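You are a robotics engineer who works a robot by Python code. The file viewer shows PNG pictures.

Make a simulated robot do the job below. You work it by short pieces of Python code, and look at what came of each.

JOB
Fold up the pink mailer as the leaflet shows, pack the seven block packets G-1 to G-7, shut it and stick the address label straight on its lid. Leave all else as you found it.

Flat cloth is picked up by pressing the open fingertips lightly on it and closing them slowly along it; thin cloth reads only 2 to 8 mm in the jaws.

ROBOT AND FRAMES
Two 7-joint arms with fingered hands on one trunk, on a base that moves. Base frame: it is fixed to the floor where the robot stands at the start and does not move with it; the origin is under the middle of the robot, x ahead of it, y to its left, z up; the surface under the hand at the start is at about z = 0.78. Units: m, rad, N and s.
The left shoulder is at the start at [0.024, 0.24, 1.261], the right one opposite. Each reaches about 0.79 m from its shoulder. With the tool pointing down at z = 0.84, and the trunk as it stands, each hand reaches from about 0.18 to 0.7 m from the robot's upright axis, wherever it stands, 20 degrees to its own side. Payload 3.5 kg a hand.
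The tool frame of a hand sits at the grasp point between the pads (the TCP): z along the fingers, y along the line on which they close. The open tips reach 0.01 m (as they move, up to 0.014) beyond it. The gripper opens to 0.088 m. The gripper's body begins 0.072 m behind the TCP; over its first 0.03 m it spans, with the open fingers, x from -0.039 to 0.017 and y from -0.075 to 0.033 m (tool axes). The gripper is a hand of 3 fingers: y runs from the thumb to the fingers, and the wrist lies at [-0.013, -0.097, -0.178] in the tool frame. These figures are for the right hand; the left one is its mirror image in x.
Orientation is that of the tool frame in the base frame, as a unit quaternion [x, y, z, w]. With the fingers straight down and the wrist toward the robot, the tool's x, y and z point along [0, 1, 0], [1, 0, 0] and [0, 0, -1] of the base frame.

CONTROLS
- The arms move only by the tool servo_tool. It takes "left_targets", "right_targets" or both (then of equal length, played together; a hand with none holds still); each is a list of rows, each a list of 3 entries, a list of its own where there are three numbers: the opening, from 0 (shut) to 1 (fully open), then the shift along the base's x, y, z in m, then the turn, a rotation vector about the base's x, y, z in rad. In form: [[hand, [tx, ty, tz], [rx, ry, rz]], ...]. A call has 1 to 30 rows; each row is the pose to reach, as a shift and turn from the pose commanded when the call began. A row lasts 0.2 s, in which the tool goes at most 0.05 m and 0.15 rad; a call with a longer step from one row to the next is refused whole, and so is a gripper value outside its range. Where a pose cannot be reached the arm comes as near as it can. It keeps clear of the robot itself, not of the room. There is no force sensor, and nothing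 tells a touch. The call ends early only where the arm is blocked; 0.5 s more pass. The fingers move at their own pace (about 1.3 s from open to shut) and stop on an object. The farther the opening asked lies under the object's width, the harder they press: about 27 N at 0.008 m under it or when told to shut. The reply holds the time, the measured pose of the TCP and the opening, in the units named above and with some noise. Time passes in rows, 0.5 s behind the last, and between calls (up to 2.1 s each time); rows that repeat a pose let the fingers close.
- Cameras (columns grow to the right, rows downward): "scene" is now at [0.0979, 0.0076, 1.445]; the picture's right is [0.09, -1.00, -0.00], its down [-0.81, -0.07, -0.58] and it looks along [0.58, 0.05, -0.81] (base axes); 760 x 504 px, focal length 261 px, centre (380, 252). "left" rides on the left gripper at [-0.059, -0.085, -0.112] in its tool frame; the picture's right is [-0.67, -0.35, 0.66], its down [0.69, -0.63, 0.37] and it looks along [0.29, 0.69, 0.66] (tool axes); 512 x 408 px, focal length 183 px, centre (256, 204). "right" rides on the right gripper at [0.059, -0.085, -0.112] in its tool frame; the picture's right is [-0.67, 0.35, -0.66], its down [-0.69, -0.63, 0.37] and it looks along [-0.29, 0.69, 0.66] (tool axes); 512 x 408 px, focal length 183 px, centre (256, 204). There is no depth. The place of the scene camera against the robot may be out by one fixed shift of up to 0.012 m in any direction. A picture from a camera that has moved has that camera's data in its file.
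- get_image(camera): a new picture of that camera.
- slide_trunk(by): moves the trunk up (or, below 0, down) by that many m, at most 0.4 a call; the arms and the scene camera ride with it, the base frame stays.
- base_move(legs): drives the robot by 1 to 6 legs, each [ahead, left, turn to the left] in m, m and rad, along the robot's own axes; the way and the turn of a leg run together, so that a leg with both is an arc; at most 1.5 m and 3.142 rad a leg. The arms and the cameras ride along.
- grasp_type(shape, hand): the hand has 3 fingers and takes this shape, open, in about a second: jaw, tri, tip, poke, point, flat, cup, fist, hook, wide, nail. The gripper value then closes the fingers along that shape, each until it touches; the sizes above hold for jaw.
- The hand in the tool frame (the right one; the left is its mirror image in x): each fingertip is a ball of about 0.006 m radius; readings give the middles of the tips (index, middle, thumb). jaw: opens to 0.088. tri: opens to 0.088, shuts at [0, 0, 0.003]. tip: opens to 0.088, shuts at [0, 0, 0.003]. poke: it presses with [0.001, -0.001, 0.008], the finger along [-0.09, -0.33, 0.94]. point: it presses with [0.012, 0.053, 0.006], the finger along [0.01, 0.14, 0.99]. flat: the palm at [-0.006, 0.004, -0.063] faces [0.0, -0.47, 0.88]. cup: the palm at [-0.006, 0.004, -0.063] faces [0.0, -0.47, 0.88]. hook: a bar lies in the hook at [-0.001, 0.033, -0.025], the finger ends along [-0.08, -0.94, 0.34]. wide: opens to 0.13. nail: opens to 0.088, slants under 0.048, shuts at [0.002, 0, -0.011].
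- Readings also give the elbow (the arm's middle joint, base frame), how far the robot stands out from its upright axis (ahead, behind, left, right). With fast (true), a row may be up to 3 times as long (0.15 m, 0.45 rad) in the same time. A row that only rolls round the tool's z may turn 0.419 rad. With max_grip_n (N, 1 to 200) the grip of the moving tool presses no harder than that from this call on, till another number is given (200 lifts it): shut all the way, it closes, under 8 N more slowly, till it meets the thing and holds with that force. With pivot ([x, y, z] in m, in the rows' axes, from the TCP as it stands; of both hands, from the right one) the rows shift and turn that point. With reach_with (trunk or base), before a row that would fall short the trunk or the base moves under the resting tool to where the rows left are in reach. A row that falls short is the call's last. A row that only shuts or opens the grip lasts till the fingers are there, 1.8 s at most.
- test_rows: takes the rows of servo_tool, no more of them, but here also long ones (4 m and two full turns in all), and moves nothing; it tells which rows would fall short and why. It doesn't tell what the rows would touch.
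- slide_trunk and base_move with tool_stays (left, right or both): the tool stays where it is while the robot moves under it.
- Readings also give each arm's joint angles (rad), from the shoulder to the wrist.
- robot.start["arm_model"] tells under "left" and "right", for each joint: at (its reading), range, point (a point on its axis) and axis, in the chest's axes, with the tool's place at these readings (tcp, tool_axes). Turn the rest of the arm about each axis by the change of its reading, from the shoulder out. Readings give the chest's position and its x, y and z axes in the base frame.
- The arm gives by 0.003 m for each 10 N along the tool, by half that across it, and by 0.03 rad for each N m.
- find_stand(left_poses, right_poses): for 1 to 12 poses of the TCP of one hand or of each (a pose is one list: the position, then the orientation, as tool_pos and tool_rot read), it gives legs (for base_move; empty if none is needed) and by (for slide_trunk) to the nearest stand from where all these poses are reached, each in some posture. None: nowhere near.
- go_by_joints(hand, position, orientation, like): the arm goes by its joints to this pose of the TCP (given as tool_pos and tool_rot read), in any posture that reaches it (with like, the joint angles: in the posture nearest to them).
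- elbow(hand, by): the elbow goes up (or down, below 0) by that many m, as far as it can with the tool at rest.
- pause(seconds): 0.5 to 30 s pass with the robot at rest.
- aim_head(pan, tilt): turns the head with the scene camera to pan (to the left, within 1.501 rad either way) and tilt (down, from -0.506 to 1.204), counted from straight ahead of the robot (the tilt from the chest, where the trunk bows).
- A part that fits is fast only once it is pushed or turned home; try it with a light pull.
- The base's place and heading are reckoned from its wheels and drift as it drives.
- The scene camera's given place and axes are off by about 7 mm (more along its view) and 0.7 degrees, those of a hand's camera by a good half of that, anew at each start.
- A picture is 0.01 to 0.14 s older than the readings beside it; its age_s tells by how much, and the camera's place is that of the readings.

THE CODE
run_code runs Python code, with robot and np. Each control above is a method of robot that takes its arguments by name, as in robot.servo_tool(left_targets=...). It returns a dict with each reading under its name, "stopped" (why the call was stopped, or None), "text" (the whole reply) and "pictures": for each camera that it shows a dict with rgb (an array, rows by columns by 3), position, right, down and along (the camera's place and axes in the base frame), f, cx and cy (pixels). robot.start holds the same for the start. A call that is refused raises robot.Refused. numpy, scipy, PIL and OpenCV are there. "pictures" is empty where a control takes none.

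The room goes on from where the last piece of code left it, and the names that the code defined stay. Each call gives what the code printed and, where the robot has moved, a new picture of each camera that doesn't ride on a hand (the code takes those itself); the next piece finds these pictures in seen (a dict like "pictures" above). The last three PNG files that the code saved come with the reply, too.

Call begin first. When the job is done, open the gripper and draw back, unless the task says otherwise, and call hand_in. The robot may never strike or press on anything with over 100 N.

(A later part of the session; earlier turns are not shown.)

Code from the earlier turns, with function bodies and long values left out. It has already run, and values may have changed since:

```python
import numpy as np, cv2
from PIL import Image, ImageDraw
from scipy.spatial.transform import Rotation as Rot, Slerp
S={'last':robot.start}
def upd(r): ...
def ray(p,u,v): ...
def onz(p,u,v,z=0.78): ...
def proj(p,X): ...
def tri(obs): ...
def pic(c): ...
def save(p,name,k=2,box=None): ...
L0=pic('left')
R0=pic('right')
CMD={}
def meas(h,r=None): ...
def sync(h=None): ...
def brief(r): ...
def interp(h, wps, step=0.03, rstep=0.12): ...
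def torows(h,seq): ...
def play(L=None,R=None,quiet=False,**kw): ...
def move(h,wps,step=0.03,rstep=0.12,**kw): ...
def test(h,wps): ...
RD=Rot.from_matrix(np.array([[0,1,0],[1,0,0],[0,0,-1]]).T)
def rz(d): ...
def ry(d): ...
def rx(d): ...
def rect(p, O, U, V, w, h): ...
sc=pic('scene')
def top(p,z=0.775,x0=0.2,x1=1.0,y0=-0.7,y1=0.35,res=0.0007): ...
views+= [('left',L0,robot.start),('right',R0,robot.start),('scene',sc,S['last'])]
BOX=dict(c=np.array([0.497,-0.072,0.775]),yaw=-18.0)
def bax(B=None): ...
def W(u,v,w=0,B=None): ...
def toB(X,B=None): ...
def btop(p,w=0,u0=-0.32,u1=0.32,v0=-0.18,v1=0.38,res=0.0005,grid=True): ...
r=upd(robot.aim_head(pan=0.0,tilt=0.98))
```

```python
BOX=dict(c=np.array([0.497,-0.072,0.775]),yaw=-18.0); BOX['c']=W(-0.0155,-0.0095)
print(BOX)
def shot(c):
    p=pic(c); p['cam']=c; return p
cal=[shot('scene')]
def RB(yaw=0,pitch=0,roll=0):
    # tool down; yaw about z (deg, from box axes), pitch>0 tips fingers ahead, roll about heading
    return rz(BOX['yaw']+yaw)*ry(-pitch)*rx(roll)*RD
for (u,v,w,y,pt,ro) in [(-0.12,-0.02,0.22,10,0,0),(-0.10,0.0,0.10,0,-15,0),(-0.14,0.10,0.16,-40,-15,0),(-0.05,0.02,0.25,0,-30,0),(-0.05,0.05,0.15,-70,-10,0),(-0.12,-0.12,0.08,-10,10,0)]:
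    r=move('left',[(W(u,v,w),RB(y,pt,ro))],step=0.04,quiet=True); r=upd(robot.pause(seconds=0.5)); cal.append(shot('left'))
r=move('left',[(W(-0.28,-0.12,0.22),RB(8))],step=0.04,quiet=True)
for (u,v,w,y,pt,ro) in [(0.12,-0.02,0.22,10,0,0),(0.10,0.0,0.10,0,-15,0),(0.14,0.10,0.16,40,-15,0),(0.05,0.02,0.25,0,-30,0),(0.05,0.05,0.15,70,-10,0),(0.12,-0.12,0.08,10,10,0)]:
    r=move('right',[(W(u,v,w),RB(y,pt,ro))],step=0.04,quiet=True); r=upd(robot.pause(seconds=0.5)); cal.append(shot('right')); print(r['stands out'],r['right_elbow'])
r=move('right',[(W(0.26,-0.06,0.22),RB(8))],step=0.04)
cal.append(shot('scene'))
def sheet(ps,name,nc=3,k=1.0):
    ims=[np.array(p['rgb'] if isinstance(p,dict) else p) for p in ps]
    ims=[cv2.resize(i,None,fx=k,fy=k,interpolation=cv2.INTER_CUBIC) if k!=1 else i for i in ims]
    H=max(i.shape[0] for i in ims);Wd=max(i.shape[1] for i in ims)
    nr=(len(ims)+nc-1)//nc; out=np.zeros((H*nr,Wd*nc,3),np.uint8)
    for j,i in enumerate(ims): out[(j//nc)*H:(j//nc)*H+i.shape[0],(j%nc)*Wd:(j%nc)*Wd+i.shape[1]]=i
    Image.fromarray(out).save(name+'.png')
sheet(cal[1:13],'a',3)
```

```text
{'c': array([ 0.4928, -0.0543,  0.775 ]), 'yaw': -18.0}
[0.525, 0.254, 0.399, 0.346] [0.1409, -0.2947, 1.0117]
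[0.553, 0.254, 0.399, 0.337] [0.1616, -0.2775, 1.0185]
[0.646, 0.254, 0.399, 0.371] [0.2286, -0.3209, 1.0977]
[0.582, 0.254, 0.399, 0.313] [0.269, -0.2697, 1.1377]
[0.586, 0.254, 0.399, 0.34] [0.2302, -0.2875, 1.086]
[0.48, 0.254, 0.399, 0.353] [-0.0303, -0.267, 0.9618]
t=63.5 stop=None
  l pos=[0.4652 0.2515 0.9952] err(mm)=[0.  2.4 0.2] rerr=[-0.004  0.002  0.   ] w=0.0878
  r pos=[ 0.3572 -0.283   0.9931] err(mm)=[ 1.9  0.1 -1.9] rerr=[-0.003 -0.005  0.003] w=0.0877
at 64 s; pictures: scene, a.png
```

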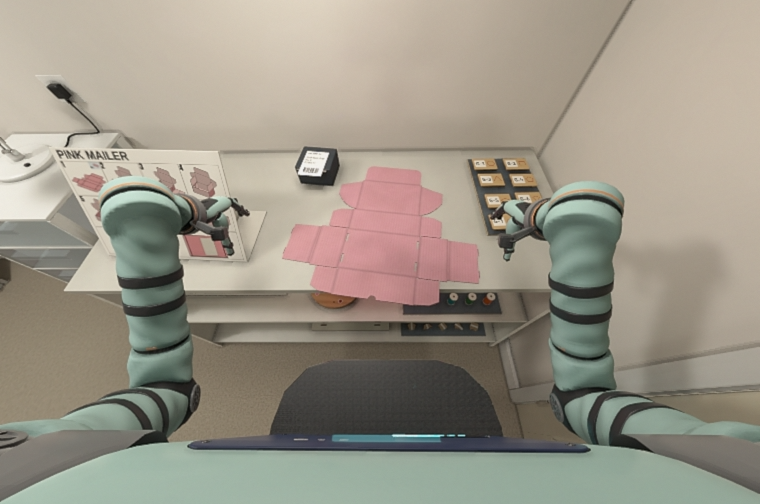

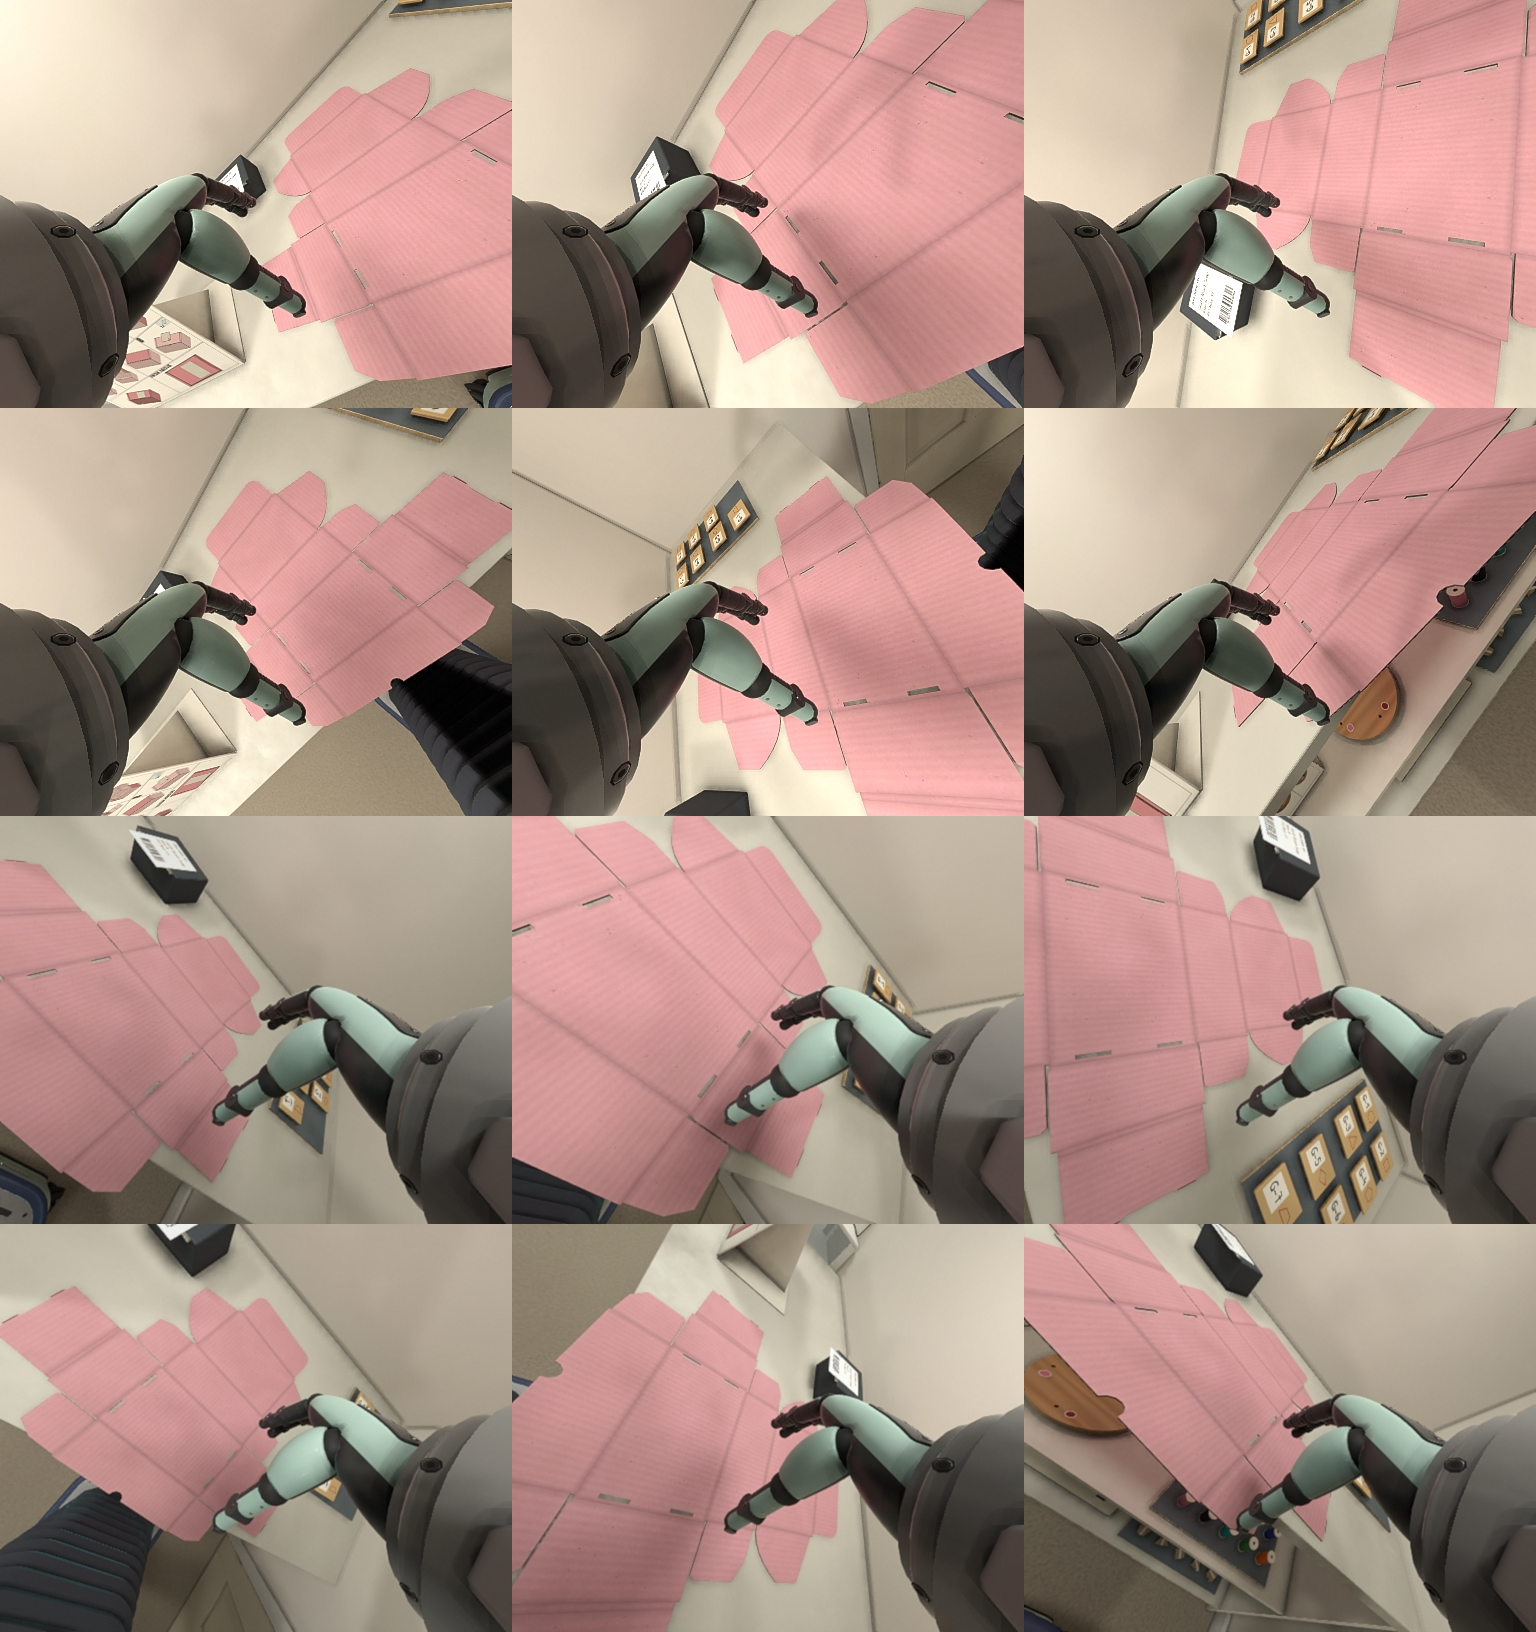

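```python
from scipy.optimize import least_squares
from scipy.ndimage import map_coordinates, gaussian_filter
def mir(P,su=1,sv=1): return [(su*a,sv*b) for a,b in P]
HU,HV,HH=114.5,69.7,82.0
ear=[(112,72.5),(174,72.5),(177,76),(177,134),(155,146),(112,149)]
dust=[(103.5,153),(116,155),(128,160),(145,172),(160,188),(176,209),(176,255),(103.5,280)]
PAN={} # name:(parent, hinge point, outward dir, polygon)
PAN['base']=(None,None,None,[(-HU,-HV),(HU,-HV),(HU,HV),(-HU,HV)])
notch=[(10*np.cos(a),-151.7+10*np.sin(a)) for a in np.linspace(0,np.pi,7)]
PAN['front']=('base',(0,-HV),(0,-1),[(-112,-HV),(112,-HV),(112,-151.7)]+notch+[(-112,-151.7)])
PAN['back']=('base',(0,HV),(0,1),[(-112,HV),(112,HV),(112,151.7),(-112,151.7)])
PAN['lid']=('back',(0,151.7),(0,1),[(-103.5,151.7),(103.5,151.7),(103.5,286.5),(-103.5,286.5)])
PAN['tuck']=('lid',(0,286.5),(0,1),[(-98.5,286.5),(98.5,286.5),(98.5,343),(96,352),(89,359),(80,361),(-80,361),(-89,359),(-96,352),(-98.5,343)])
for s,n in ((1,'R'),(-1,'L')):
    PAN['eF'+n]=('front',(112*s,0),(s,0),mir(ear,s,-1))
    PAN['eB'+n]=('back',(112*s,0),(s,0),mir(ear,s,1))
    PAN['side'+n]=('base',(HU*s,0),(s,0),mir([(HU,-71),(197.5,-71),(197.5,71),(HU,71)],s))
    PAN['sp'+n]=('side'+n,(197.5*s,0),(s,0),mir([(197.5,-66.5),(203.5,-66.5),(203.5,66.5),(197.5,66.5)],s))
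    PAN['in'+n]=('sp'+n,(203.5*s,0),(s,0),mir([(203.5,-66.5),(283.5,-63.5),(283.5,63.5),(203.5,66.5)],s))
    PAN['dust'+n]=('lid',(103.5*s,0),(s,0),mir(dust,s))
ANG={k:0.0 for k in PAN}
def ptf(name,A=None):
    A=ANG if A is None else A
    par,hp,od,_=PAN[name]
    if par is None: return np.eye(4)
    od3=np.array([*od,0.]); ax=np.cross(od3,[0,0,1.]); Rm=Rot.from_rotvec(ax*np.radians(A.get(name,0))).as_matrix()
    hp3=np.array([*hp,0.])/1000; T=np.eye(4);T[:3,:3]=Rm;T[:3,3]=hp3-Rm@hp3
    return ptf(par,A)@T
def PB(name,pts,A=None):
    # flat mm coords (u,v[,n]) on a panel -> box frame (m)
    P=np.atleast_2d(np.array(pts,float))/1000
    if P.shape[1]==2: P=np.c_[P,np.zeros(len(P))]
    T=ptf(name,A); return P@T[:3,:3].T+T[:3,3]
def B2W(P,B=None):
    B=B or BOX; return B['c']+np.asarray(P)@np.array(bax(B))
def PW(name,pts,A=None,B=None): return B2W(PB(name,pts,A),B)
CORR={c:np.zeros(6) for c in ['scene','left','right']}
def cor(p,c=None):
    if c is None: c=CORR[p['cam']]
    q=dict(p); raw=p.get('raw') or {k:np.array(p[k]) for k in ('position','right','down','along')}; q['raw']=raw
    M=np.array([raw['right'],raw['down'],raw['along']]).T
    q['position']=raw['position']+M@c[:3]; M2=M@Rot.from_rotvec(c[3:]).as_matrix()
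    q['right'],q['down'],q['along']=M2.T
    return q
def pink(p):
    if 'pk' not in p:
        a=p['rgb'].astype(float); p['pk']=gaussian_filter((a[...,0]-a[...,1])/(a[...,0]+a[...,1]+60),0.5)
    return p['pk']
# outline segments (panel,p0,p1), with outward normal found from the panel's middle
SEG=[]
def addseg(n,a,b):
    a=np.array(a,float);b=np.array(b,float);c=np.mean(PAN[n][3],0);t=(b-a)/np.linalg.norm(b-a);nn=np.array([t[1],-t[0]])
    if nn@(a-c)<0: nn=-nn
    SEG.append((n,a,b,nn))
for s,n in ((1,'R'),(-1,'L')):
    addseg('eB'+n,(177*s,80),(177*s,130)); addseg('eF'+n,(177*s,-80),(177*s,-130))
    addseg('dust'+n,(176*s,212),(176*s,252)); addseg('dust'+n,(172*s,256.4),(110*s,277.8))
    addseg('tuck',(98.5*s,292),(98.5*s,340)); addseg('front',(15*s,-151.7),(108*s,-151.7))
    addseg('in'+n,(207*s,66.4),(280*s,63.6)); addseg('in'+n,(207*s,-66.4),(280*s,-63.6)); addseg('in'+n,(283.5*s,-22),(283.5*s,22))
addseg('tuck',(-75,361),(75,361))
def edge_obs(p,A=None,B=None,segs=None,rng=6,sp=6):
    out=[];pk=pink(p);H,Wd=pk.shape
    for si,(n,a,b,nn) in enumerate(segs or SEG):
        m=max(2,int(np.linalg.norm(b-a)/sp)); P=a+np.linspace(0,1,m)[:,None]*(b-a)
        X=PW(n,P,A,B)
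        if ((X-p['position'])@p['along']).min()<0.02: continue
        uv=proj(p,X); t=uv[-1]-uv[0]; t/=np.linalg.norm(t); N=np.array([t[1],-t[0]])
        if (proj(p,PW(n,P[0]+nn,A,B))[0]-uv[0])@N<0: N=-N
        ss=np.arange(-rng,rng+.01,0.25)
        for Pi,q in zip(P,uv):
            L=q+ss[:,None]*N
            if L.min()<1 or L[:,0].max()>Wd-1 or L[:,1].max()>H-1: continue
            f=map_coordinates(pk,[L[:,1]-.5,L[:,0]-.5],order=1)
            hi=f[:6].mean();lo=f[-6:].mean()
            if hi<0.09 or lo>0.05 or hi-lo<0.07: continue
            th=(hi+lo)/2; j=np.argmax(f<th)
            if j==0: continue
            s0=ss[j-1]+0.25*(f[j-1]-th)/(f[j-1]-f[j]); out.append((si,Pi,q+s0*N,N))
    return out
def calib(ps,it=3):
    global BOX
    x=np.zeros(4+18+len(SEG)+6*len(ps)); x[:4]=[*BOX['c'],BOX['yaw']]; cs=['scene','left','right']
    for i,c in enumerate(cs): x[4+6*i:10+6*i]=CORR[c]
    ns=len(SEG)
    def un(x): return dict(c=x[:3],yaw=x[3]),{c:x[4+6*i:10+6*i] for i,c in enumerate(cs)},x[22:22+ns],x[22+ns:].reshape(-1,6)
    for k in range(it):
        B,C,so,J=un(x); obs=[edge_obs(cor(p,C[p['cam']]+J[i]),{},B,rng=7 if k==0 else 4) for i,p in enumerate(ps)]
        D=[(np.array([o[0] for o in ob]),np.array([o[1] for o in ob]),np.array([o[2] for o in ob]),np.array([o[3] for o in ob])) for ob in obs]
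        NN=np.array([s[3] for s in SEG])
        def f(x):
            B,C,so,J=un(x); r=[]
            for i,(p,(si,P,q,N)) in enumerate(zip(ps,D)):
                if len(si)==0: continue
                X=B2W(np.c_[(P+NN[si]*so[si,None])/1000,np.zeros(len(P))],B)
                r.append(((proj(cor(p,C[p['cam']]+J[i]),X)-q)*N).sum(1)/0.5)
            sg=np.array([.005]*3+[.008]*3)
            r+= [C['scene']/(sg*1.6),C['left']/sg*1.5,C['right']/sg*1.5,so/1.0,(J/np.array([.0004]*3+[.001]*3)).ravel()]
            return np.concatenate(r)
        s=least_squares(f,x,loss='soft_l1',x_scale='jac'); x=s.x; print(k,[len(o) for o in obs],np.median(np.abs(s.fun))*0.5)
    return un(x)
B,C,so,J=calib(cal); print(B);print(C);print(so);print(J*1000)
```

```text
0 [155, 129, 102, 109, 147, 114, 110, 135, 119, 109, 163, 117, 103, 154] 0.08427188399670604
1 [169, 132, 123, 106, 158, 113, 113, 139, 122, 106, 166, 119, 111, 169] 0.07411683150858714
2 [169, 132, 123, 106, 161, 113, 113, 139, 121, 106, 166, 119, 111, 170] 0.07370769699692026
{'c': array([ 0.4933, -0.0521,  0.7836]), 'yaw': np.float64(-18.1652609542558)}
{'scene': array([-0.0024, -0.0022, -0.002 , -0.0034, -0.0163,  0.0019]), 'left': array([-0.003 , -0.0035, -0.0039,  0.0036, -0.0039,  0.0002]), 'right': array([ 0.0012, -0.0016, -0.0068,  0.0058, -0.0001, -0.0029])}
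[-1.0061 -0.0481 -1.2645 -0.4807 -0.8183  0.2223  0.4085 -0.0762 -1.255
 -0.8995 -1.0801 -0.6722 -0.4083 -0.2369 -0.2021 -0.0432  0.3663 -1.2334
  0.971 ]
[[-0.0061 -0.0071 -0.0044 -0.0161 -0.071   0.0057]
 [-0.2556 -0.0402 -1.072   0.0085  0.0716 -0.04  ]
 [ 0.1993 -1.3641  0.7189  0.3578  0.0218  0.0712]
 [ 0.049   0.3692  0.3865 -1.1594  0.2214 -0.2401]
 [ 0.1415 -0.204  -0.8311  0.5224  0.1667 -0.504 ]
 [ 0.0406  0.106   0.0283  0.6466 -0.0152 -0.2416]
 [-0.2589  0.2266  0.0432 -0.5611 -0.6925  2.0083]
 [ 0.0905 -0.0015 -0.0368  0.0173 -0.3195 -1.1791]
 [-0.3406  0.1219  0.2116 -0.29   -0.1376  0.5787]
 [ 0.334  -0.217  -0.0536  0.9026  0.3516 -0.2255]
 [ 0.2456  0.2176  0.1404 -0.0719  0.7875  1.0859]
 [ 0.0421 -0.6361 -0.5898  0.1818  0.0072  0.3369]
 [-0.5346  0.2353  0.0589 -0.4085 -0.6108 -0.8824]
 [ 0.0004  0.0019 -0.0004 -0.004   0.0094  0.0059]]
at 64 s; pictures: none, as the robot has not moved
```

```python
BOX=B; CORR.update(C)
def RT(z,y):
    z=np.array(z,float);z/=np.linalg.norm(z);y=np.array(y,float);y-=z*(y@z);y/=np.linalg.norm(y)
    return Rot.from_matrix(np.array([np.cross(y,z),y,z]).T)
R1=rz(-10)*RT([0.25,1,0.1],[0.7,0,0.7])
R2=rz(-10)*RT([0.2,1,0.1],[-0.6,0,0.8])
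P1=np.array([0.36,-0.03,1.2])
test('right',[(P1,R1),(P1,R2)])
```

```text
every row is in reach
right fingertips at the last pose, as now bent (base frame): [[0.329, -0.019, 1.237], [0.339, -0.023, 1.246], [0.389, -0.035, 1.16]]
at 64 s; pictures: scene
```

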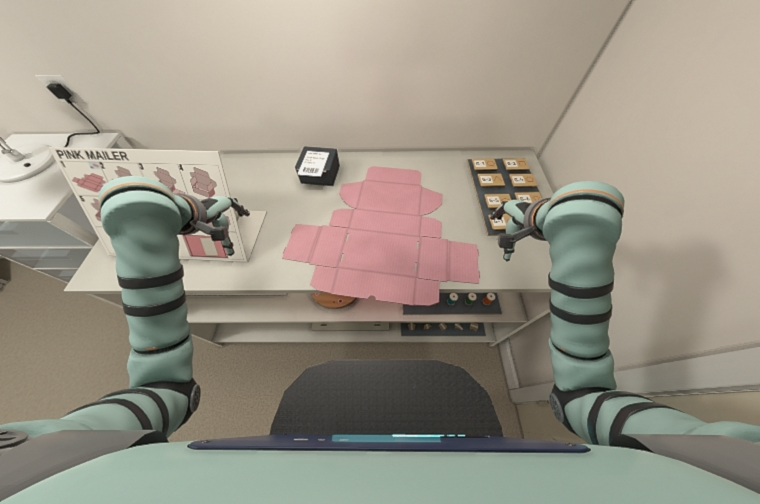

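```python
def shot(c):
    p=pic(c); p['cam']=c; p['st']=S['last']; return cor(p)
def shape(h,s):
    r=upd(robot.grasp_type(shape=s,hand=h)); CMD[h][2]=1.0; return r
def grip(h,g,n=1,**kw): return move(h,[(None,None,g,n)],quiet=True,**kw)
def toolview(p,h,plane='yz',lab='',res=0.0006):
    P,R=meas(h,p['st']); X,Y,Z=R.as_matrix().T
    a0,a1=-0.15,0.11; z0,z1=-0.24,0.03
    A=Y if plane=='yz' else X
    if plane!='yz': a0,a1=-0.13,0.13
    nw=int((z1-z0)/res);nh=int((a1-a0)/res)
    im=Image.fromarray(rect(p,P+A*a1+Z*z1,Z*(z0-z1),A*(a0-a1),nw,nh)); d=ImageDraw.Draw(im)
    for z in np.arange(-0.24,0.03,0.02):
        for a in np.arange(-0.14,0.13,0.02):
            x=(z1-z)/res;y=(a1-a)/res; d.ellipse([x-1,y-1,x+1,y+1],fill=(255,0,0) if abs(z)<1e-6 or abs(a)<1e-6 else (0,0,255))
    d.text((5,5),lab,fill=(0,0,0)); return np.array(im)
P1=np.array([0.33,0.0,1.22])
r=move('right',[([0.40,-0.15,1.1],None),(P1,R1)],step=0.04); print(r['stands out'])
hv=[];HP={}
for s,g in [('jaw',1),('jaw',0.3),('jaw',0),('poke',1),('point',1),('flat',1),('hook',1),('wide',1),('nail',0.3)]:
    if S['last']['right_shape']!=s: shape('right',s)
    if g<1: grip('right',g)
    p=shot('scene'); HP[(s,g,'side')]=p; hv.append(toolview(p,'right','yz',f'{s} {g}')); print(s,g,S['last']['right_fingertips'],S['last']['right_grip_width'])
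sheet(hv,'a',3)
```

```text
t=66.4 stop=None
  l pos=[0.4656 0.2517 0.9949] err(mm)=[ 0.4  2.6 -0.1] rerr=[-0.003  0.003  0.   ] w=0.0878
  r pos=[ 0.3739 -0.0927  1.1423] err(mm)=[ 43.9 -92.7 -77.7] rerr=[-0.825  0.677 -0.259] w=0.0877
[0.481, 0.254, 0.399, 0.301]
jaw 1 [[0.0045, 0.0488, 0.0016], [-0.009, 0.0493, 0.0033], [-0.0003, -0.0504, 0.0002]] 0.0877
jaw 0.3 [[0.0052, 0.0189, 0.0038], [-0.0086, 0.0199, 0.0036], [0.0002, -0.02, 0.0034]] 0.0257
jaw 0 [[0.005, -0.0024, 0.002], [-0.0096, -0.0008, 0.0026], [-0.0018, 0.0004, 0.0005]] 0.0001
poke 1 [[0.0016, 0.0042, 0.0048], [-0.0076, -0.0032, -0.0337], [0.0083, 0.0016, -0.0336]] 0.0001
point 1 [[0.0112, 0.0532, 0.0008], [-0.0085, -0.0069, -0.0451], [0.0161, 0.0265, -0.0224]] 0.0001
flat 1 [[0.01, 0.0778, -0.0169], [-0.0091, 0.0842, -0.0115], [0.0352, 0.0465, -0.0389]] 0.0001
hook 1 [[0.0076, 0.0285, -0.0117], [-0.009, 0.0339, -0.0083], [0.0408, 0.0417, -0.0358]] 0.04
wide 1 [[0.0051, 0.0699, -0.0114], [-0.0086, 0.0659, -0.0101], [0.0058, -0.0652, -0.008]] 0.1084
nail 0.3 [[0.0015, 0.019, -0.0107], [-0.007, -0.0024, -0.0402], [0.0027, -0.0205, -0.0126]] 0.0269
at 80 s; pictures: scene, a.png
```

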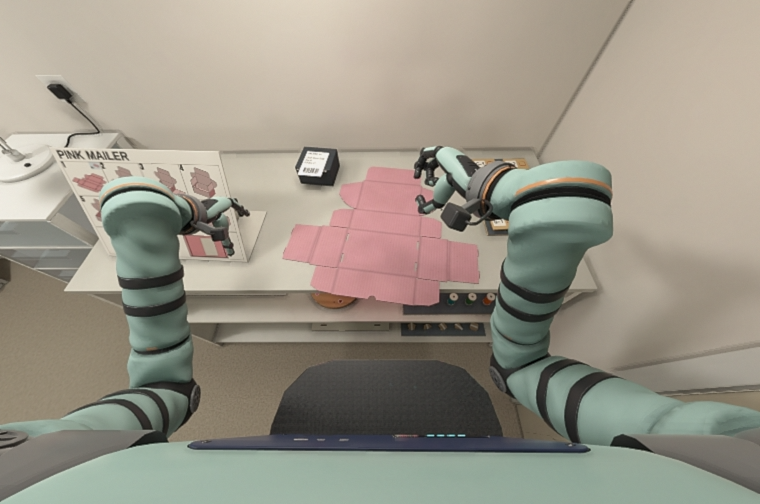

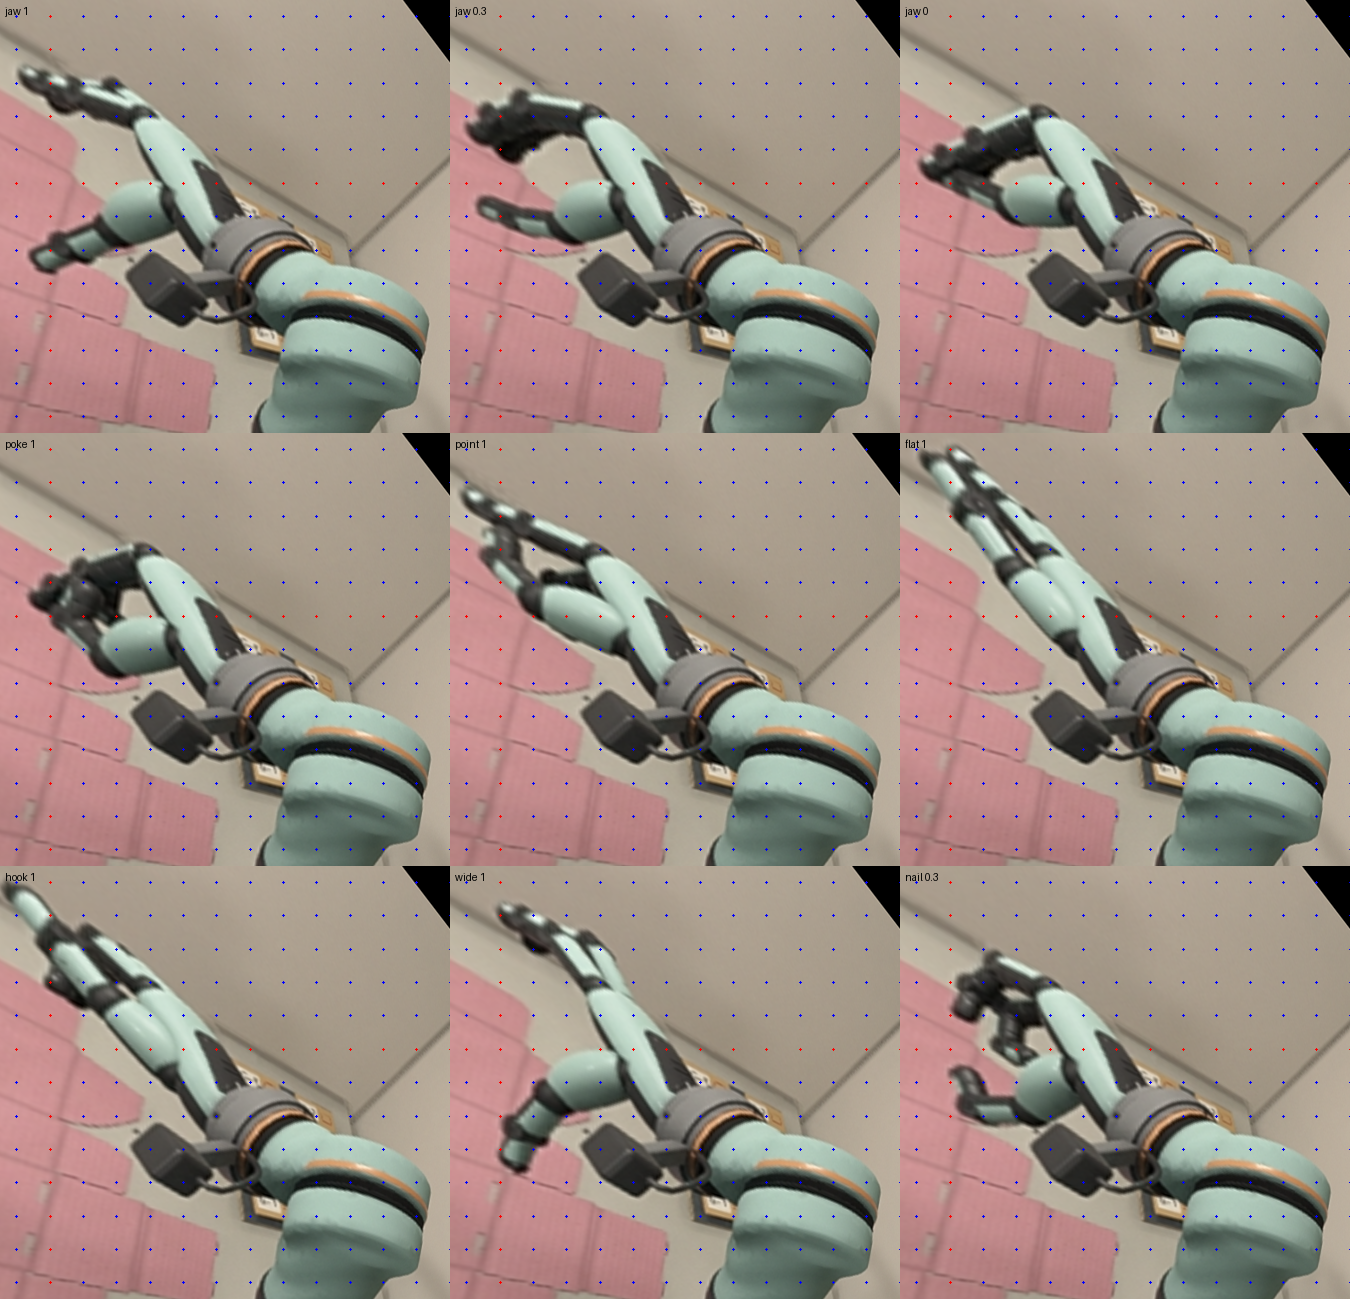

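```python
print(r['text']); print([k for k in r.keys()]); print(S['last']['text'])
```

```text
time_s: 66.4
left_tool_pos: [0.4656, 0.2517, 0.9949]
left_tool_rot: [0.766, 0.643, -0.002, 0.0]
left_grip_width: 0.0878
left_shape: jaw
left_fingertips: [[-0.0049, 0.0486, 0.0025], [0.0085, 0.0497, 0.0026], [0.0, -0.0498, 0.0013]]
left_joint angles: [0.199, 0.325, 0.188, 2.21, 1.103, -2.159, 0.845]
left_elbow: [0.1605, 0.3347, 0.9851]
right_tool_pos: [0.3739, -0.0927, 1.1423]
right_tool_rot: [0.68, 0.668, 0.298, -0.054]
right_grip_width: 0.0877
right_shape: jaw
right_fingertips: [[0.0045, 0.0488, 0.0016], [-0.009, 0.0493, 0.0033], [-0.0003, -0.0504, 0.0002]]
right_joint angles: [0.396, -0.031, -0.25, 2.51, 0.939, -2.154, 1.332]
right_elbow: [0.1155, -0.2149, 0.9872]
right hand out of reach, approached as far as the arm can: row 11 (row 11: the arm would meet the robot's body; short by 0.006 m and 0.052 rad)
right joints allow a turn about the tool's z of: [0.175, -5.585]
trunk travel left (down, up): [-0.336, 0.119]
robot x, y, heading: [0.0006, 0.019, -0.171]
stands out: [0.481, 0.254, 0.399, 0.301]
chest position: [-0.0148, 0.022, 1.2611]
chest axes: [[0.9842, -0.1726, -0.0402], [0.1727, 0.985, -0.0005], [0.0396, -0.0065, 0.9992]]
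head pan, tilt: [0.0, 0.979]
['stopped', 'text', 'time_s', 'left_tool_pos', 'left_tool_rot', 'left_grip_width', 'left_shape', 'left_fingertips', 'left_joint angles', 'left_elbow', 'right_tool_pos', 'right_tool_rot', 'right_grip_width', 'right_shape', 'right_fingertips', 'right_joint angles', 'right_elbow', 'right hand out of reach, approached as far as the arm can', "right joints allow a turn about the tool's z of", 'trunk travel left (down, up)', 'robot x, y, heading', 'stands out', 'chest position', 'chest axes', 'head pan, tilt', 'pictures']
time_s: 79.5
left_tool_pos: [0.4651, 0.2523, 0.9953]
left_tool_rot: [0.766, 0.643, -0.002, 0.001]
left_grip_width: 0.0878
left_shape: jaw
left_fingertips: [[-0.0049, 0.0486, 0.0025], [0.0085, 0.0497, 0.0026], [0.0, -0.0498, 0.0013]]
left_joint angles: [0.199, 0.325, 0.19, 2.21, 1.103, -2.161, 0.845]
left_elbow: [0.1605, 0.3347, 0.9851]
right_tool_pos: [0.3751, -0.0908, 1.1437]
right_tool_rot: [0.68, 0.666, 0.303, -0.055]
right_grip_width: 0.0269
right_shape: nail
right_fingertips: [[0.0015, 0.019, -0.0107], [-0.007, -0.0024, -0.0402], [0.0027, -0.0205, -0.0126]]
right_joint angles: [0.393, -0.031, -0.25, 2.512, 0.937, -2.145, 1.33]
right_elbow: [0.1118, -0.2163, 0.9875]
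right joints allow a turn about the tool's z of: [0.175, -5.585]
trunk travel left (down, up): [-0.336, 0.119]
robot x, y, heading: [0.0006, 0.019, -0.171]
stands out: [0.48, 0.254, 0.399, 0.3]
chest position: [-0.015, 0.0223, 1.2611]
chest axes: [[0.9842, -0.1726, -0.0399], [0.1727, 0.985, -0.0007], [0.0394, -0.0062, 0.9992]]
head pan, tilt: [0.0, 0.979]
at 80 s; pictures: none, as the robot has not moved
```

```python
STD=set(robot.start.keys())
def extras(r): return {k:v for k,v in r.items() if k not in STD and 'joints allow' not in k}
def play(L=None,R=None,quiet=False,**kw):
    seqs={h:list(s) for h,s in (('left',L),('right',R)) if s}
    n=max(len(s) for s in seqs.values())
    for s in seqs.values(): s+= [s[-1]]*(n-len(s))
    i=0
    while i<n:
        m=min(30,n-i)
        for h,s in seqs.items():
            for j in range(m):
                if (s[i+j][1]*CMD[h][1].inv()).magnitude()>2.8: m=min(m,j); break
        args={h+'_targets':torows(h,s[i:i+m]) for h,s in seqs.items()}
        r=upd(robot.servo_tool(**args,**kw))
        for h,s in seqs.items(): CMD[h]=[np.array(s[i+m-1][0]),s[i+m-1][1],s[i+m-1][2]]
        ex=extras(r)
        if ex: print('  extra:',ex)
        if r['stopped'] or any('reach' in k or 'block' in k for k in ex):
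            print('!! at rows',i,'..',i+m); print(brief(r))
            for h in seqs: sync(h)
            S['ok']=False
            raise RuntimeError('move ended short')
        i+=m
    S['ok']=True
    if not quiet: print(brief(r))
    return r
sync()
P1=np.array([0.44,0.02,1.16])
cd=np.array(HP[('jaw',1,'side')]['position'])-(P1+[0,-0.08,0]); cd/=np.linalg.norm(cd)
zt=np.array([0.1,1,0]); zt=zt-cd*(zt@cd)
R1=RT(zt,np.cross(zt,cd)); R2=RT(zt,cd); print(R1.as_matrix(),cd)
r=move('left',[(W(-0.33,-0.12,0.22),None)],quiet=True)
r=move('right',[([0.46,-0.08,1.14],None),(P1,R1)],step=0.03); print(r['stands out'])
hv=[]
for s,g in [('jaw',1),('jaw',0.3),('jaw',0),('poke',1),('point',1),('flat',1),('hook',1),('wide',1),('nail',0.3)]:
    if S['last']['right_shape']!=s: shape('right',s)
    if g<1: grip('right',g)
    upd(robot.pause(seconds=0.6))
    p=shot('scene'); HP[(s,g,'side')]=p; hv.append(toolview(p,'right','yz',f'{s} {g}')); print(s,g,S['last']['right_fingertips'],S['last']['right_grip_width'])
sheet(hv,'a',3)
```

```text
[[-0.7651  0.6253  0.1539]
 [ 0.1474 -0.0625  0.9871]
 [ 0.6268  0.7779 -0.0443]] [-0.7651  0.1474  0.6268]
t=84.4 stop=None
  l pos=[0.4815 0.2955 1.003 ] err(mm)=[-0.7 -3.3 -0.6] rerr=[0. 0. 0.] w=0.0878
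  r pos=[0.4399 0.0172 1.1622] err(mm)=[-0.1 -2.8  2.2] rerr=[-0.002 -0.002  0.003] w=0.0269
[0.489, 0.254, 0.43, 0.433]
jaw 1 [[0.0048, 0.0456, 0.0029], [-0.0085, 0.0506, 0.0028], [-0.0003, -0.0499, 0.0009]] 0.0809
jaw 0.3 [[0.0049, 0.0193, 0.0028], [-0.0091, 0.0186, 0.003], [-0.0003, -0.0197, 0.0019]] 0.0283
jaw 0 [[0.005, -0.0018, 0.0023], [-0.0101, -0.0008, 0.002], [-0.0018, 0.0014, 0.0005]] 0.0002
poke 1 [[0.0012, 0.0006, 0.0027], [-0.0067, -0.0035, -0.0407], [0.0047, -0.0029, -0.0348]] 0.0002
point 1 [[0.011, 0.0485, 0.0025], [-0.0075, -0.0055, -0.0473], [0.0147, 0.0268, -0.0236]] 0.0002
flat 1 [[0.0096, 0.0782, -0.0165], [-0.0092, 0.0892, -0.0166], [0.0333, 0.0468, -0.0385]] 0.0002
hook 1 [[0.0074, 0.0285, -0.0139], [-0.0086, 0.0307, -0.0078], [0.0416, 0.0411, -0.035]] 0.0396
wide 1 [[0.0048, 0.0689, -0.0119], [-0.0091, 0.0709, -0.0112], [0.0023, -0.0708, -0.0133]] 0.1302
nail 0.3 [[0.0007, 0.0195, -0.0098], [-0.0074, -0.0026, -0.0393], [0.0016, -0.0198, -0.011]] 0.0273
at 104 s; pictures: scene, a.png
```

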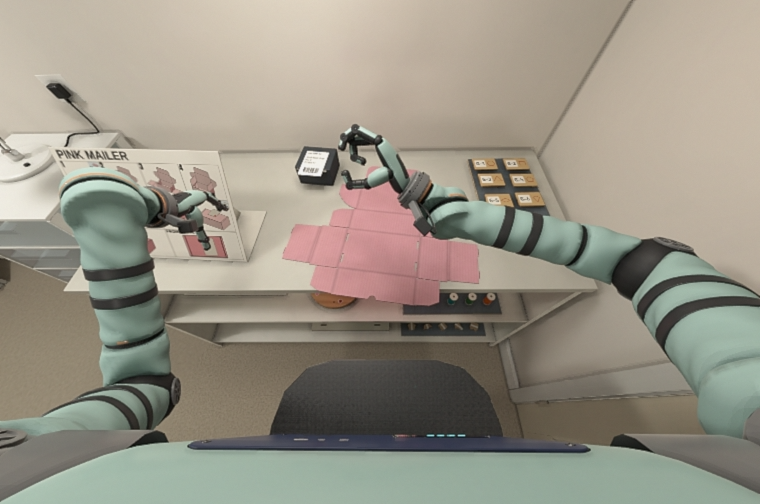

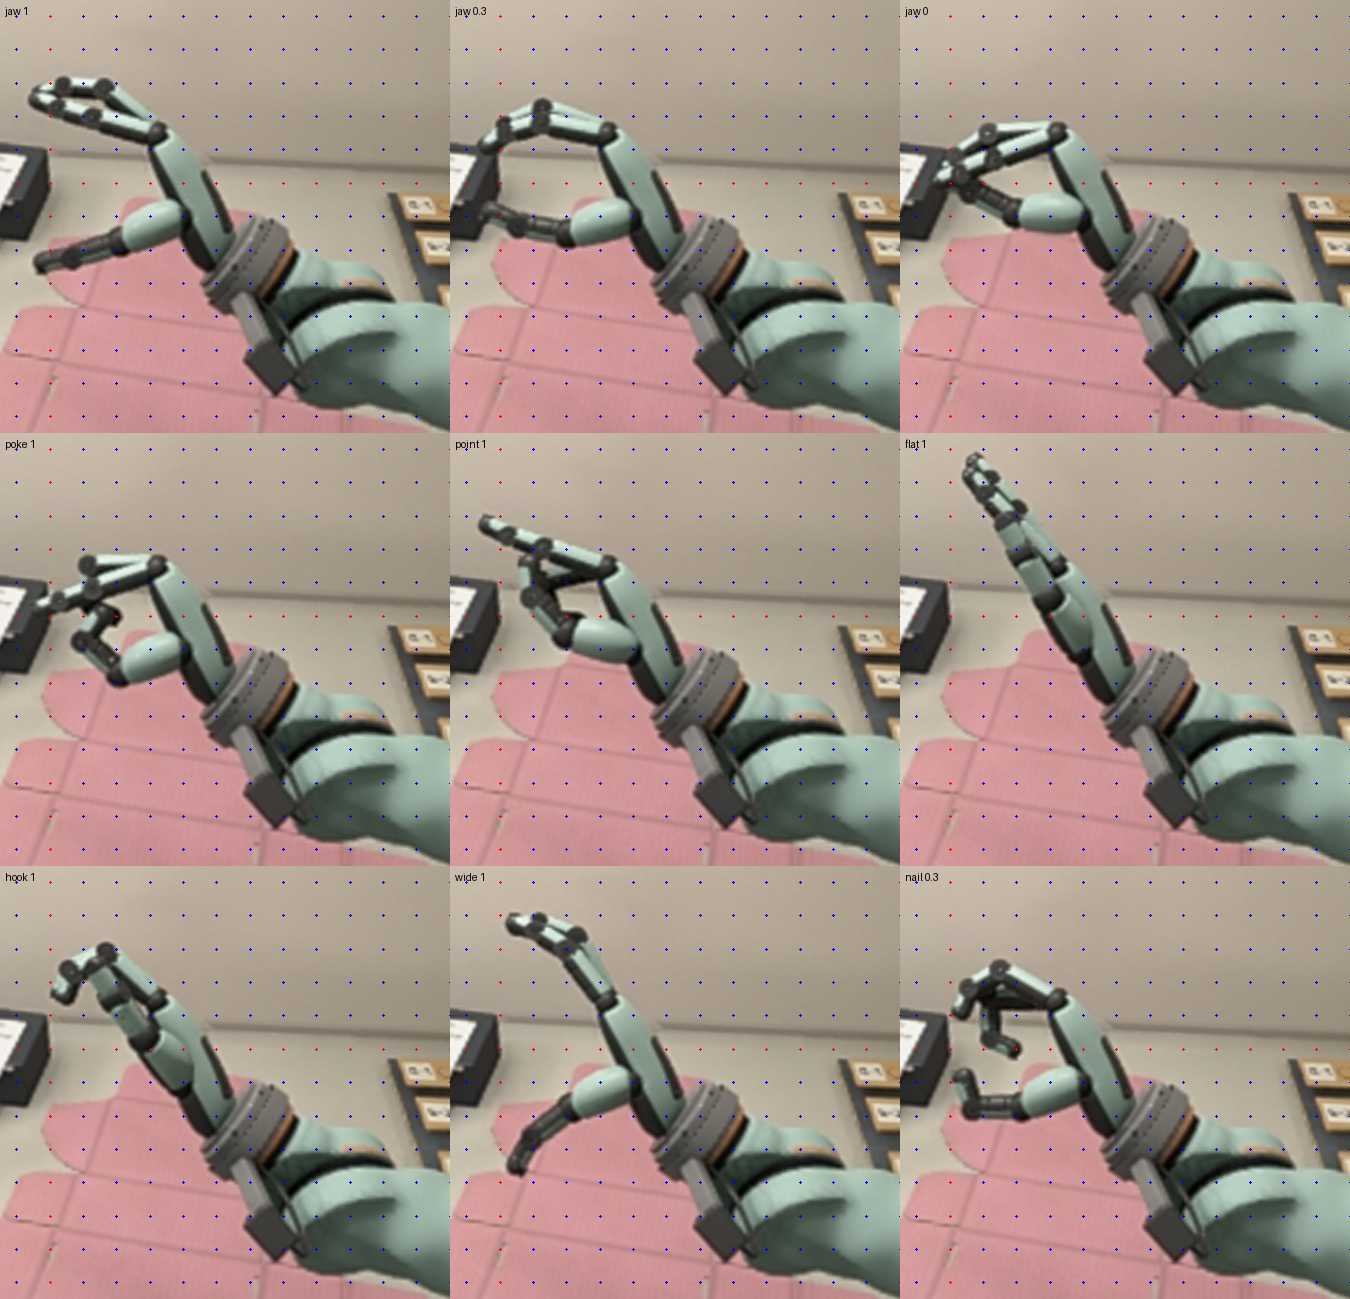

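```python
shape('right','jaw')
r=move('right',[(P1,R2)],step=0.03); print(r['stands out'])
hv=[]
for s,g in [('jaw',1),('jaw',0.15),('flat',1)]:
    if S['last']['right_shape']!=s: shape('right',s)
    if g<1: grip('right',g)
    upd(robot.pause(seconds=0.6))
    p=shot('scene'); HP[(s,g,'back')]=p; hv.append(toolview(p,'right','xz',f'{s} {g}')); print(s,g,S['last']['right_fingertips'],S['last']['right_grip_width'])
sheet(hv,'a',3)
shape('right','jaw')
r=move('right',[([0.46,-0.08,1.12],R1),(W(0.22,0.0,0.2),RB(8))],step=0.03)
AM=robot.start['arm_model']
def chest(r=None):
    r=r or S['last']; return np.array(r['chest position']),np.array(r['chest axes']).T
def fk(h,q,ch=None):
    m=AM[h]; cp,cR=ch or chest(); Rm=np.eye(3);t=np.zeros(3);pts=[];axs=[]
    for i in range(7):
        p=np.array(m['point'][i]);a=np.array(m['axis'][i]);a/=np.linalg.norm(a)
        pts.append(Rm@p+t);axs.append(Rm@a)
        Ri=cv2.Rodrigues(a*(q[i]-m['at'][i]))[0]
        t=t+Rm@(p-Ri@p);Rm=Rm@Ri
    P=Rm@np.array(m['tcp'])+t; Rt=Rm@np.array(m['tool_axes']).T
    return cp+cR@P,cR@Rt,cp+np.array(pts)@cR.T,np.array(axs)@cR.T
for h in ('left','right'):
    P,Rm,pts,_=fk(h,S['last'][h+'_joint angles']); print(P,meas(h)[0],(Rot.from_matrix(Rm)*meas(h)[1].inv()).as_rotvec()); print((pts-P)@Rm)
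```

```text
t=109.0 stop=None
  l pos=[0.4817 0.2956 1.0029] err(mm)=[-0.5 -3.2 -0.7] rerr=[0. 0. 0.] w=0.0878
  r pos=[0.4393 0.0177 1.162 ] err(mm)=[-0.7 -2.3  2. ] rerr=[-0.001  0.002  0.003] w=0.0853
[0.579, 0.254, 0.43, 0.373]
jaw 1 [[0.0058, 0.0474, 0.003], [-0.0091, 0.0488, 0.0028], [-0.0002, -0.0511, 0.0011]] 0.0853
jaw 0.15 [[0.005, 0.0124, 0.0039], [-0.0091, 0.0136, 0.0025], [-0.0002, -0.0133, 0.0039]] 0.0126
flat 1 [[0.0106, 0.081, -0.0209], [-0.0092, 0.0878, -0.0146], [0.0337, 0.0473, -0.039]] 0.0807
t=120.9 stop=None
  l pos=[0.4817 0.2951 1.003 ] err(mm)=[-0.5 -3.7 -0.6] rerr=[0. 0. 0.] w=0.0878
  r pos=[ 0.4237 -0.2637  0.9837] err(mm)=[-1.  -2.5  0.1] rerr=[-0.003  0.     0.   ] w=0.0879
[0.48   0.2972 1.0049] [0.4817 0.2951 1.003 ] [-0.0003 -0.0017 -0.0011]
[[-0.1833 -0.4005 -0.2564]
 [-0.1161 -0.3965 -0.2569]
 [-0.0805 -0.3807 -0.1754]
 [ 0.0086 -0.3169  0.0069]
 [ 0.0187 -0.2338 -0.04  ]
 [ 0.0126 -0.0969 -0.1779]
 [ 0.0126 -0.0638 -0.1339]]
[ 0.4226 -0.2631  0.9859] [ 0.4237 -0.2637  0.9837] [-0.     -0.0005 -0.0007]
[[ 0.0315 -0.4412 -0.2764]
 [-0.0345 -0.4284 -0.2798]
 [-0.1031 -0.3851 -0.24  ]
 [-0.2468 -0.2601 -0.1454]
 [-0.1796 -0.1918 -0.1476]
 [-0.0126 -0.0969 -0.1779]
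 [-0.0126 -0.0639 -0.1339]]
at 121 s; pictures: scene, a.png
```

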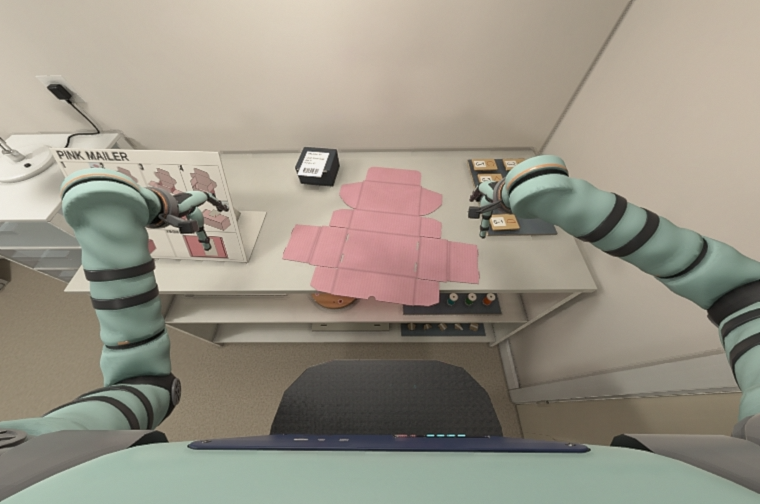

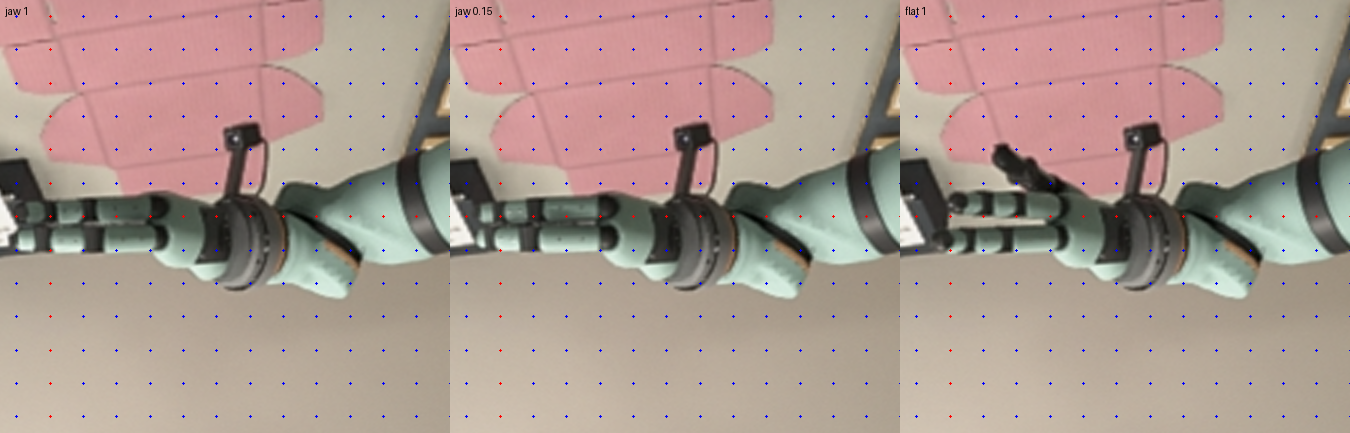

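```python
r=upd(robot.elbow(hand='right',by=-0.10)); print(r['right_elbow'],r['stands out'])
def tips(h,r=None):
    r=r or S['last']; P,R=meas(h,r); return P+R.apply(np.array(r[h+'_fingertips']))
def tipsB(h,r=None): return np.round(toB(tips(h,r))*1000,1)
RH=RB(-70)
r=move('left',[(W(-0.15,0.0,0.18),RB(-30),0.7),(W(-0.05,0.025,0.04),RH,0.7)],step=0.03)
print(r['left_elbow'],r['left_joint angles'])
for w in (0.022,0.016,0.012,0.009,0.006,0.003,0.0):
    r=move('left',[(W(-0.05,0.025,w),RH,0.7,2)],quiet=True)
    e=meas('left')[0]-CMD['left'][0]
    print(w,np.round(e*1000,1),np.round(tips('left')[:,2],4),r['left_fingertips'],np.round((meas('left')[1]*RH.inv()).as_rotvec(),3))
    if w<0.02 and e[2]>0.0025: break
```

```text
[0.1034, -0.3876, 1.0368] [0.528, 0.254, 0.43, 0.458]
t=125.7 stop=None
  l pos=[ 0.5314 -0.0167  0.8217] err(mm)=[-1.2 -4.3 -1.9] rerr=[0.    0.    0.006] w=0.0633
  r pos=[ 0.4243 -0.2644  0.9856] err(mm)=[-0.4 -3.2  2. ] rerr=[0.002 0.001 0.   ] w=0.0879
[0.2889, 0.2199, 1.0521] [0.754, 0.154, -0.351, 0.883, 1.37, -1.381, -0.744]
0.022 [-1.1 -3.4 -0.7] [0.8023 0.8014 0.8018] [[-0.0046, 0.0369, 0.0026], [0.0094, 0.0366, 0.0035], [-0.0002, -0.0376, 0.0031]] [ 0.    -0.002  0.006]
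0.016 [-1.4 -0.9  0.1] [0.7971 0.7962 0.7966] [[-0.0046, 0.0369, 0.0026], [0.0094, 0.0366, 0.0035], [-0.0002, -0.0376, 0.0031]] [0.    0.    0.006]
0.012 [-1.4 -3.2 -0.6] [0.7924 0.7915 0.7919] [[-0.0046, 0.0369, 0.0026], [0.0094, 0.0366, 0.0035], [-0.0002, -0.0376, 0.0031]] [0.    0.    0.006]
0.009 [-1.2 -2.8 -0.3] [0.7897 0.7888 0.7892] [[-0.0046, 0.0369, 0.0026], [0.0094, 0.0366, 0.0035], [-0.0002, -0.0376, 0.0031]] [ 0.    -0.002  0.006]
0.006 [-1.3 -2.3  2.3] [0.7894 0.7885 0.7887] [[-0.0046, 0.0369, 0.0026], [0.0094, 0.0366, 0.0035], [-0.0002, -0.0376, 0.0031]] [-0.002 -0.002  0.004]
0.003 [-0.4 -3.1  5. ] [0.7893 0.7897 0.7898] [[-0.0046, 0.0369, 0.0026], [0.0094, 0.0363, 0.0022], [0.0005, -0.0388, 0.0015]] [-0.008 -0.004  0.004]
at 130 s; pictures: scene
```

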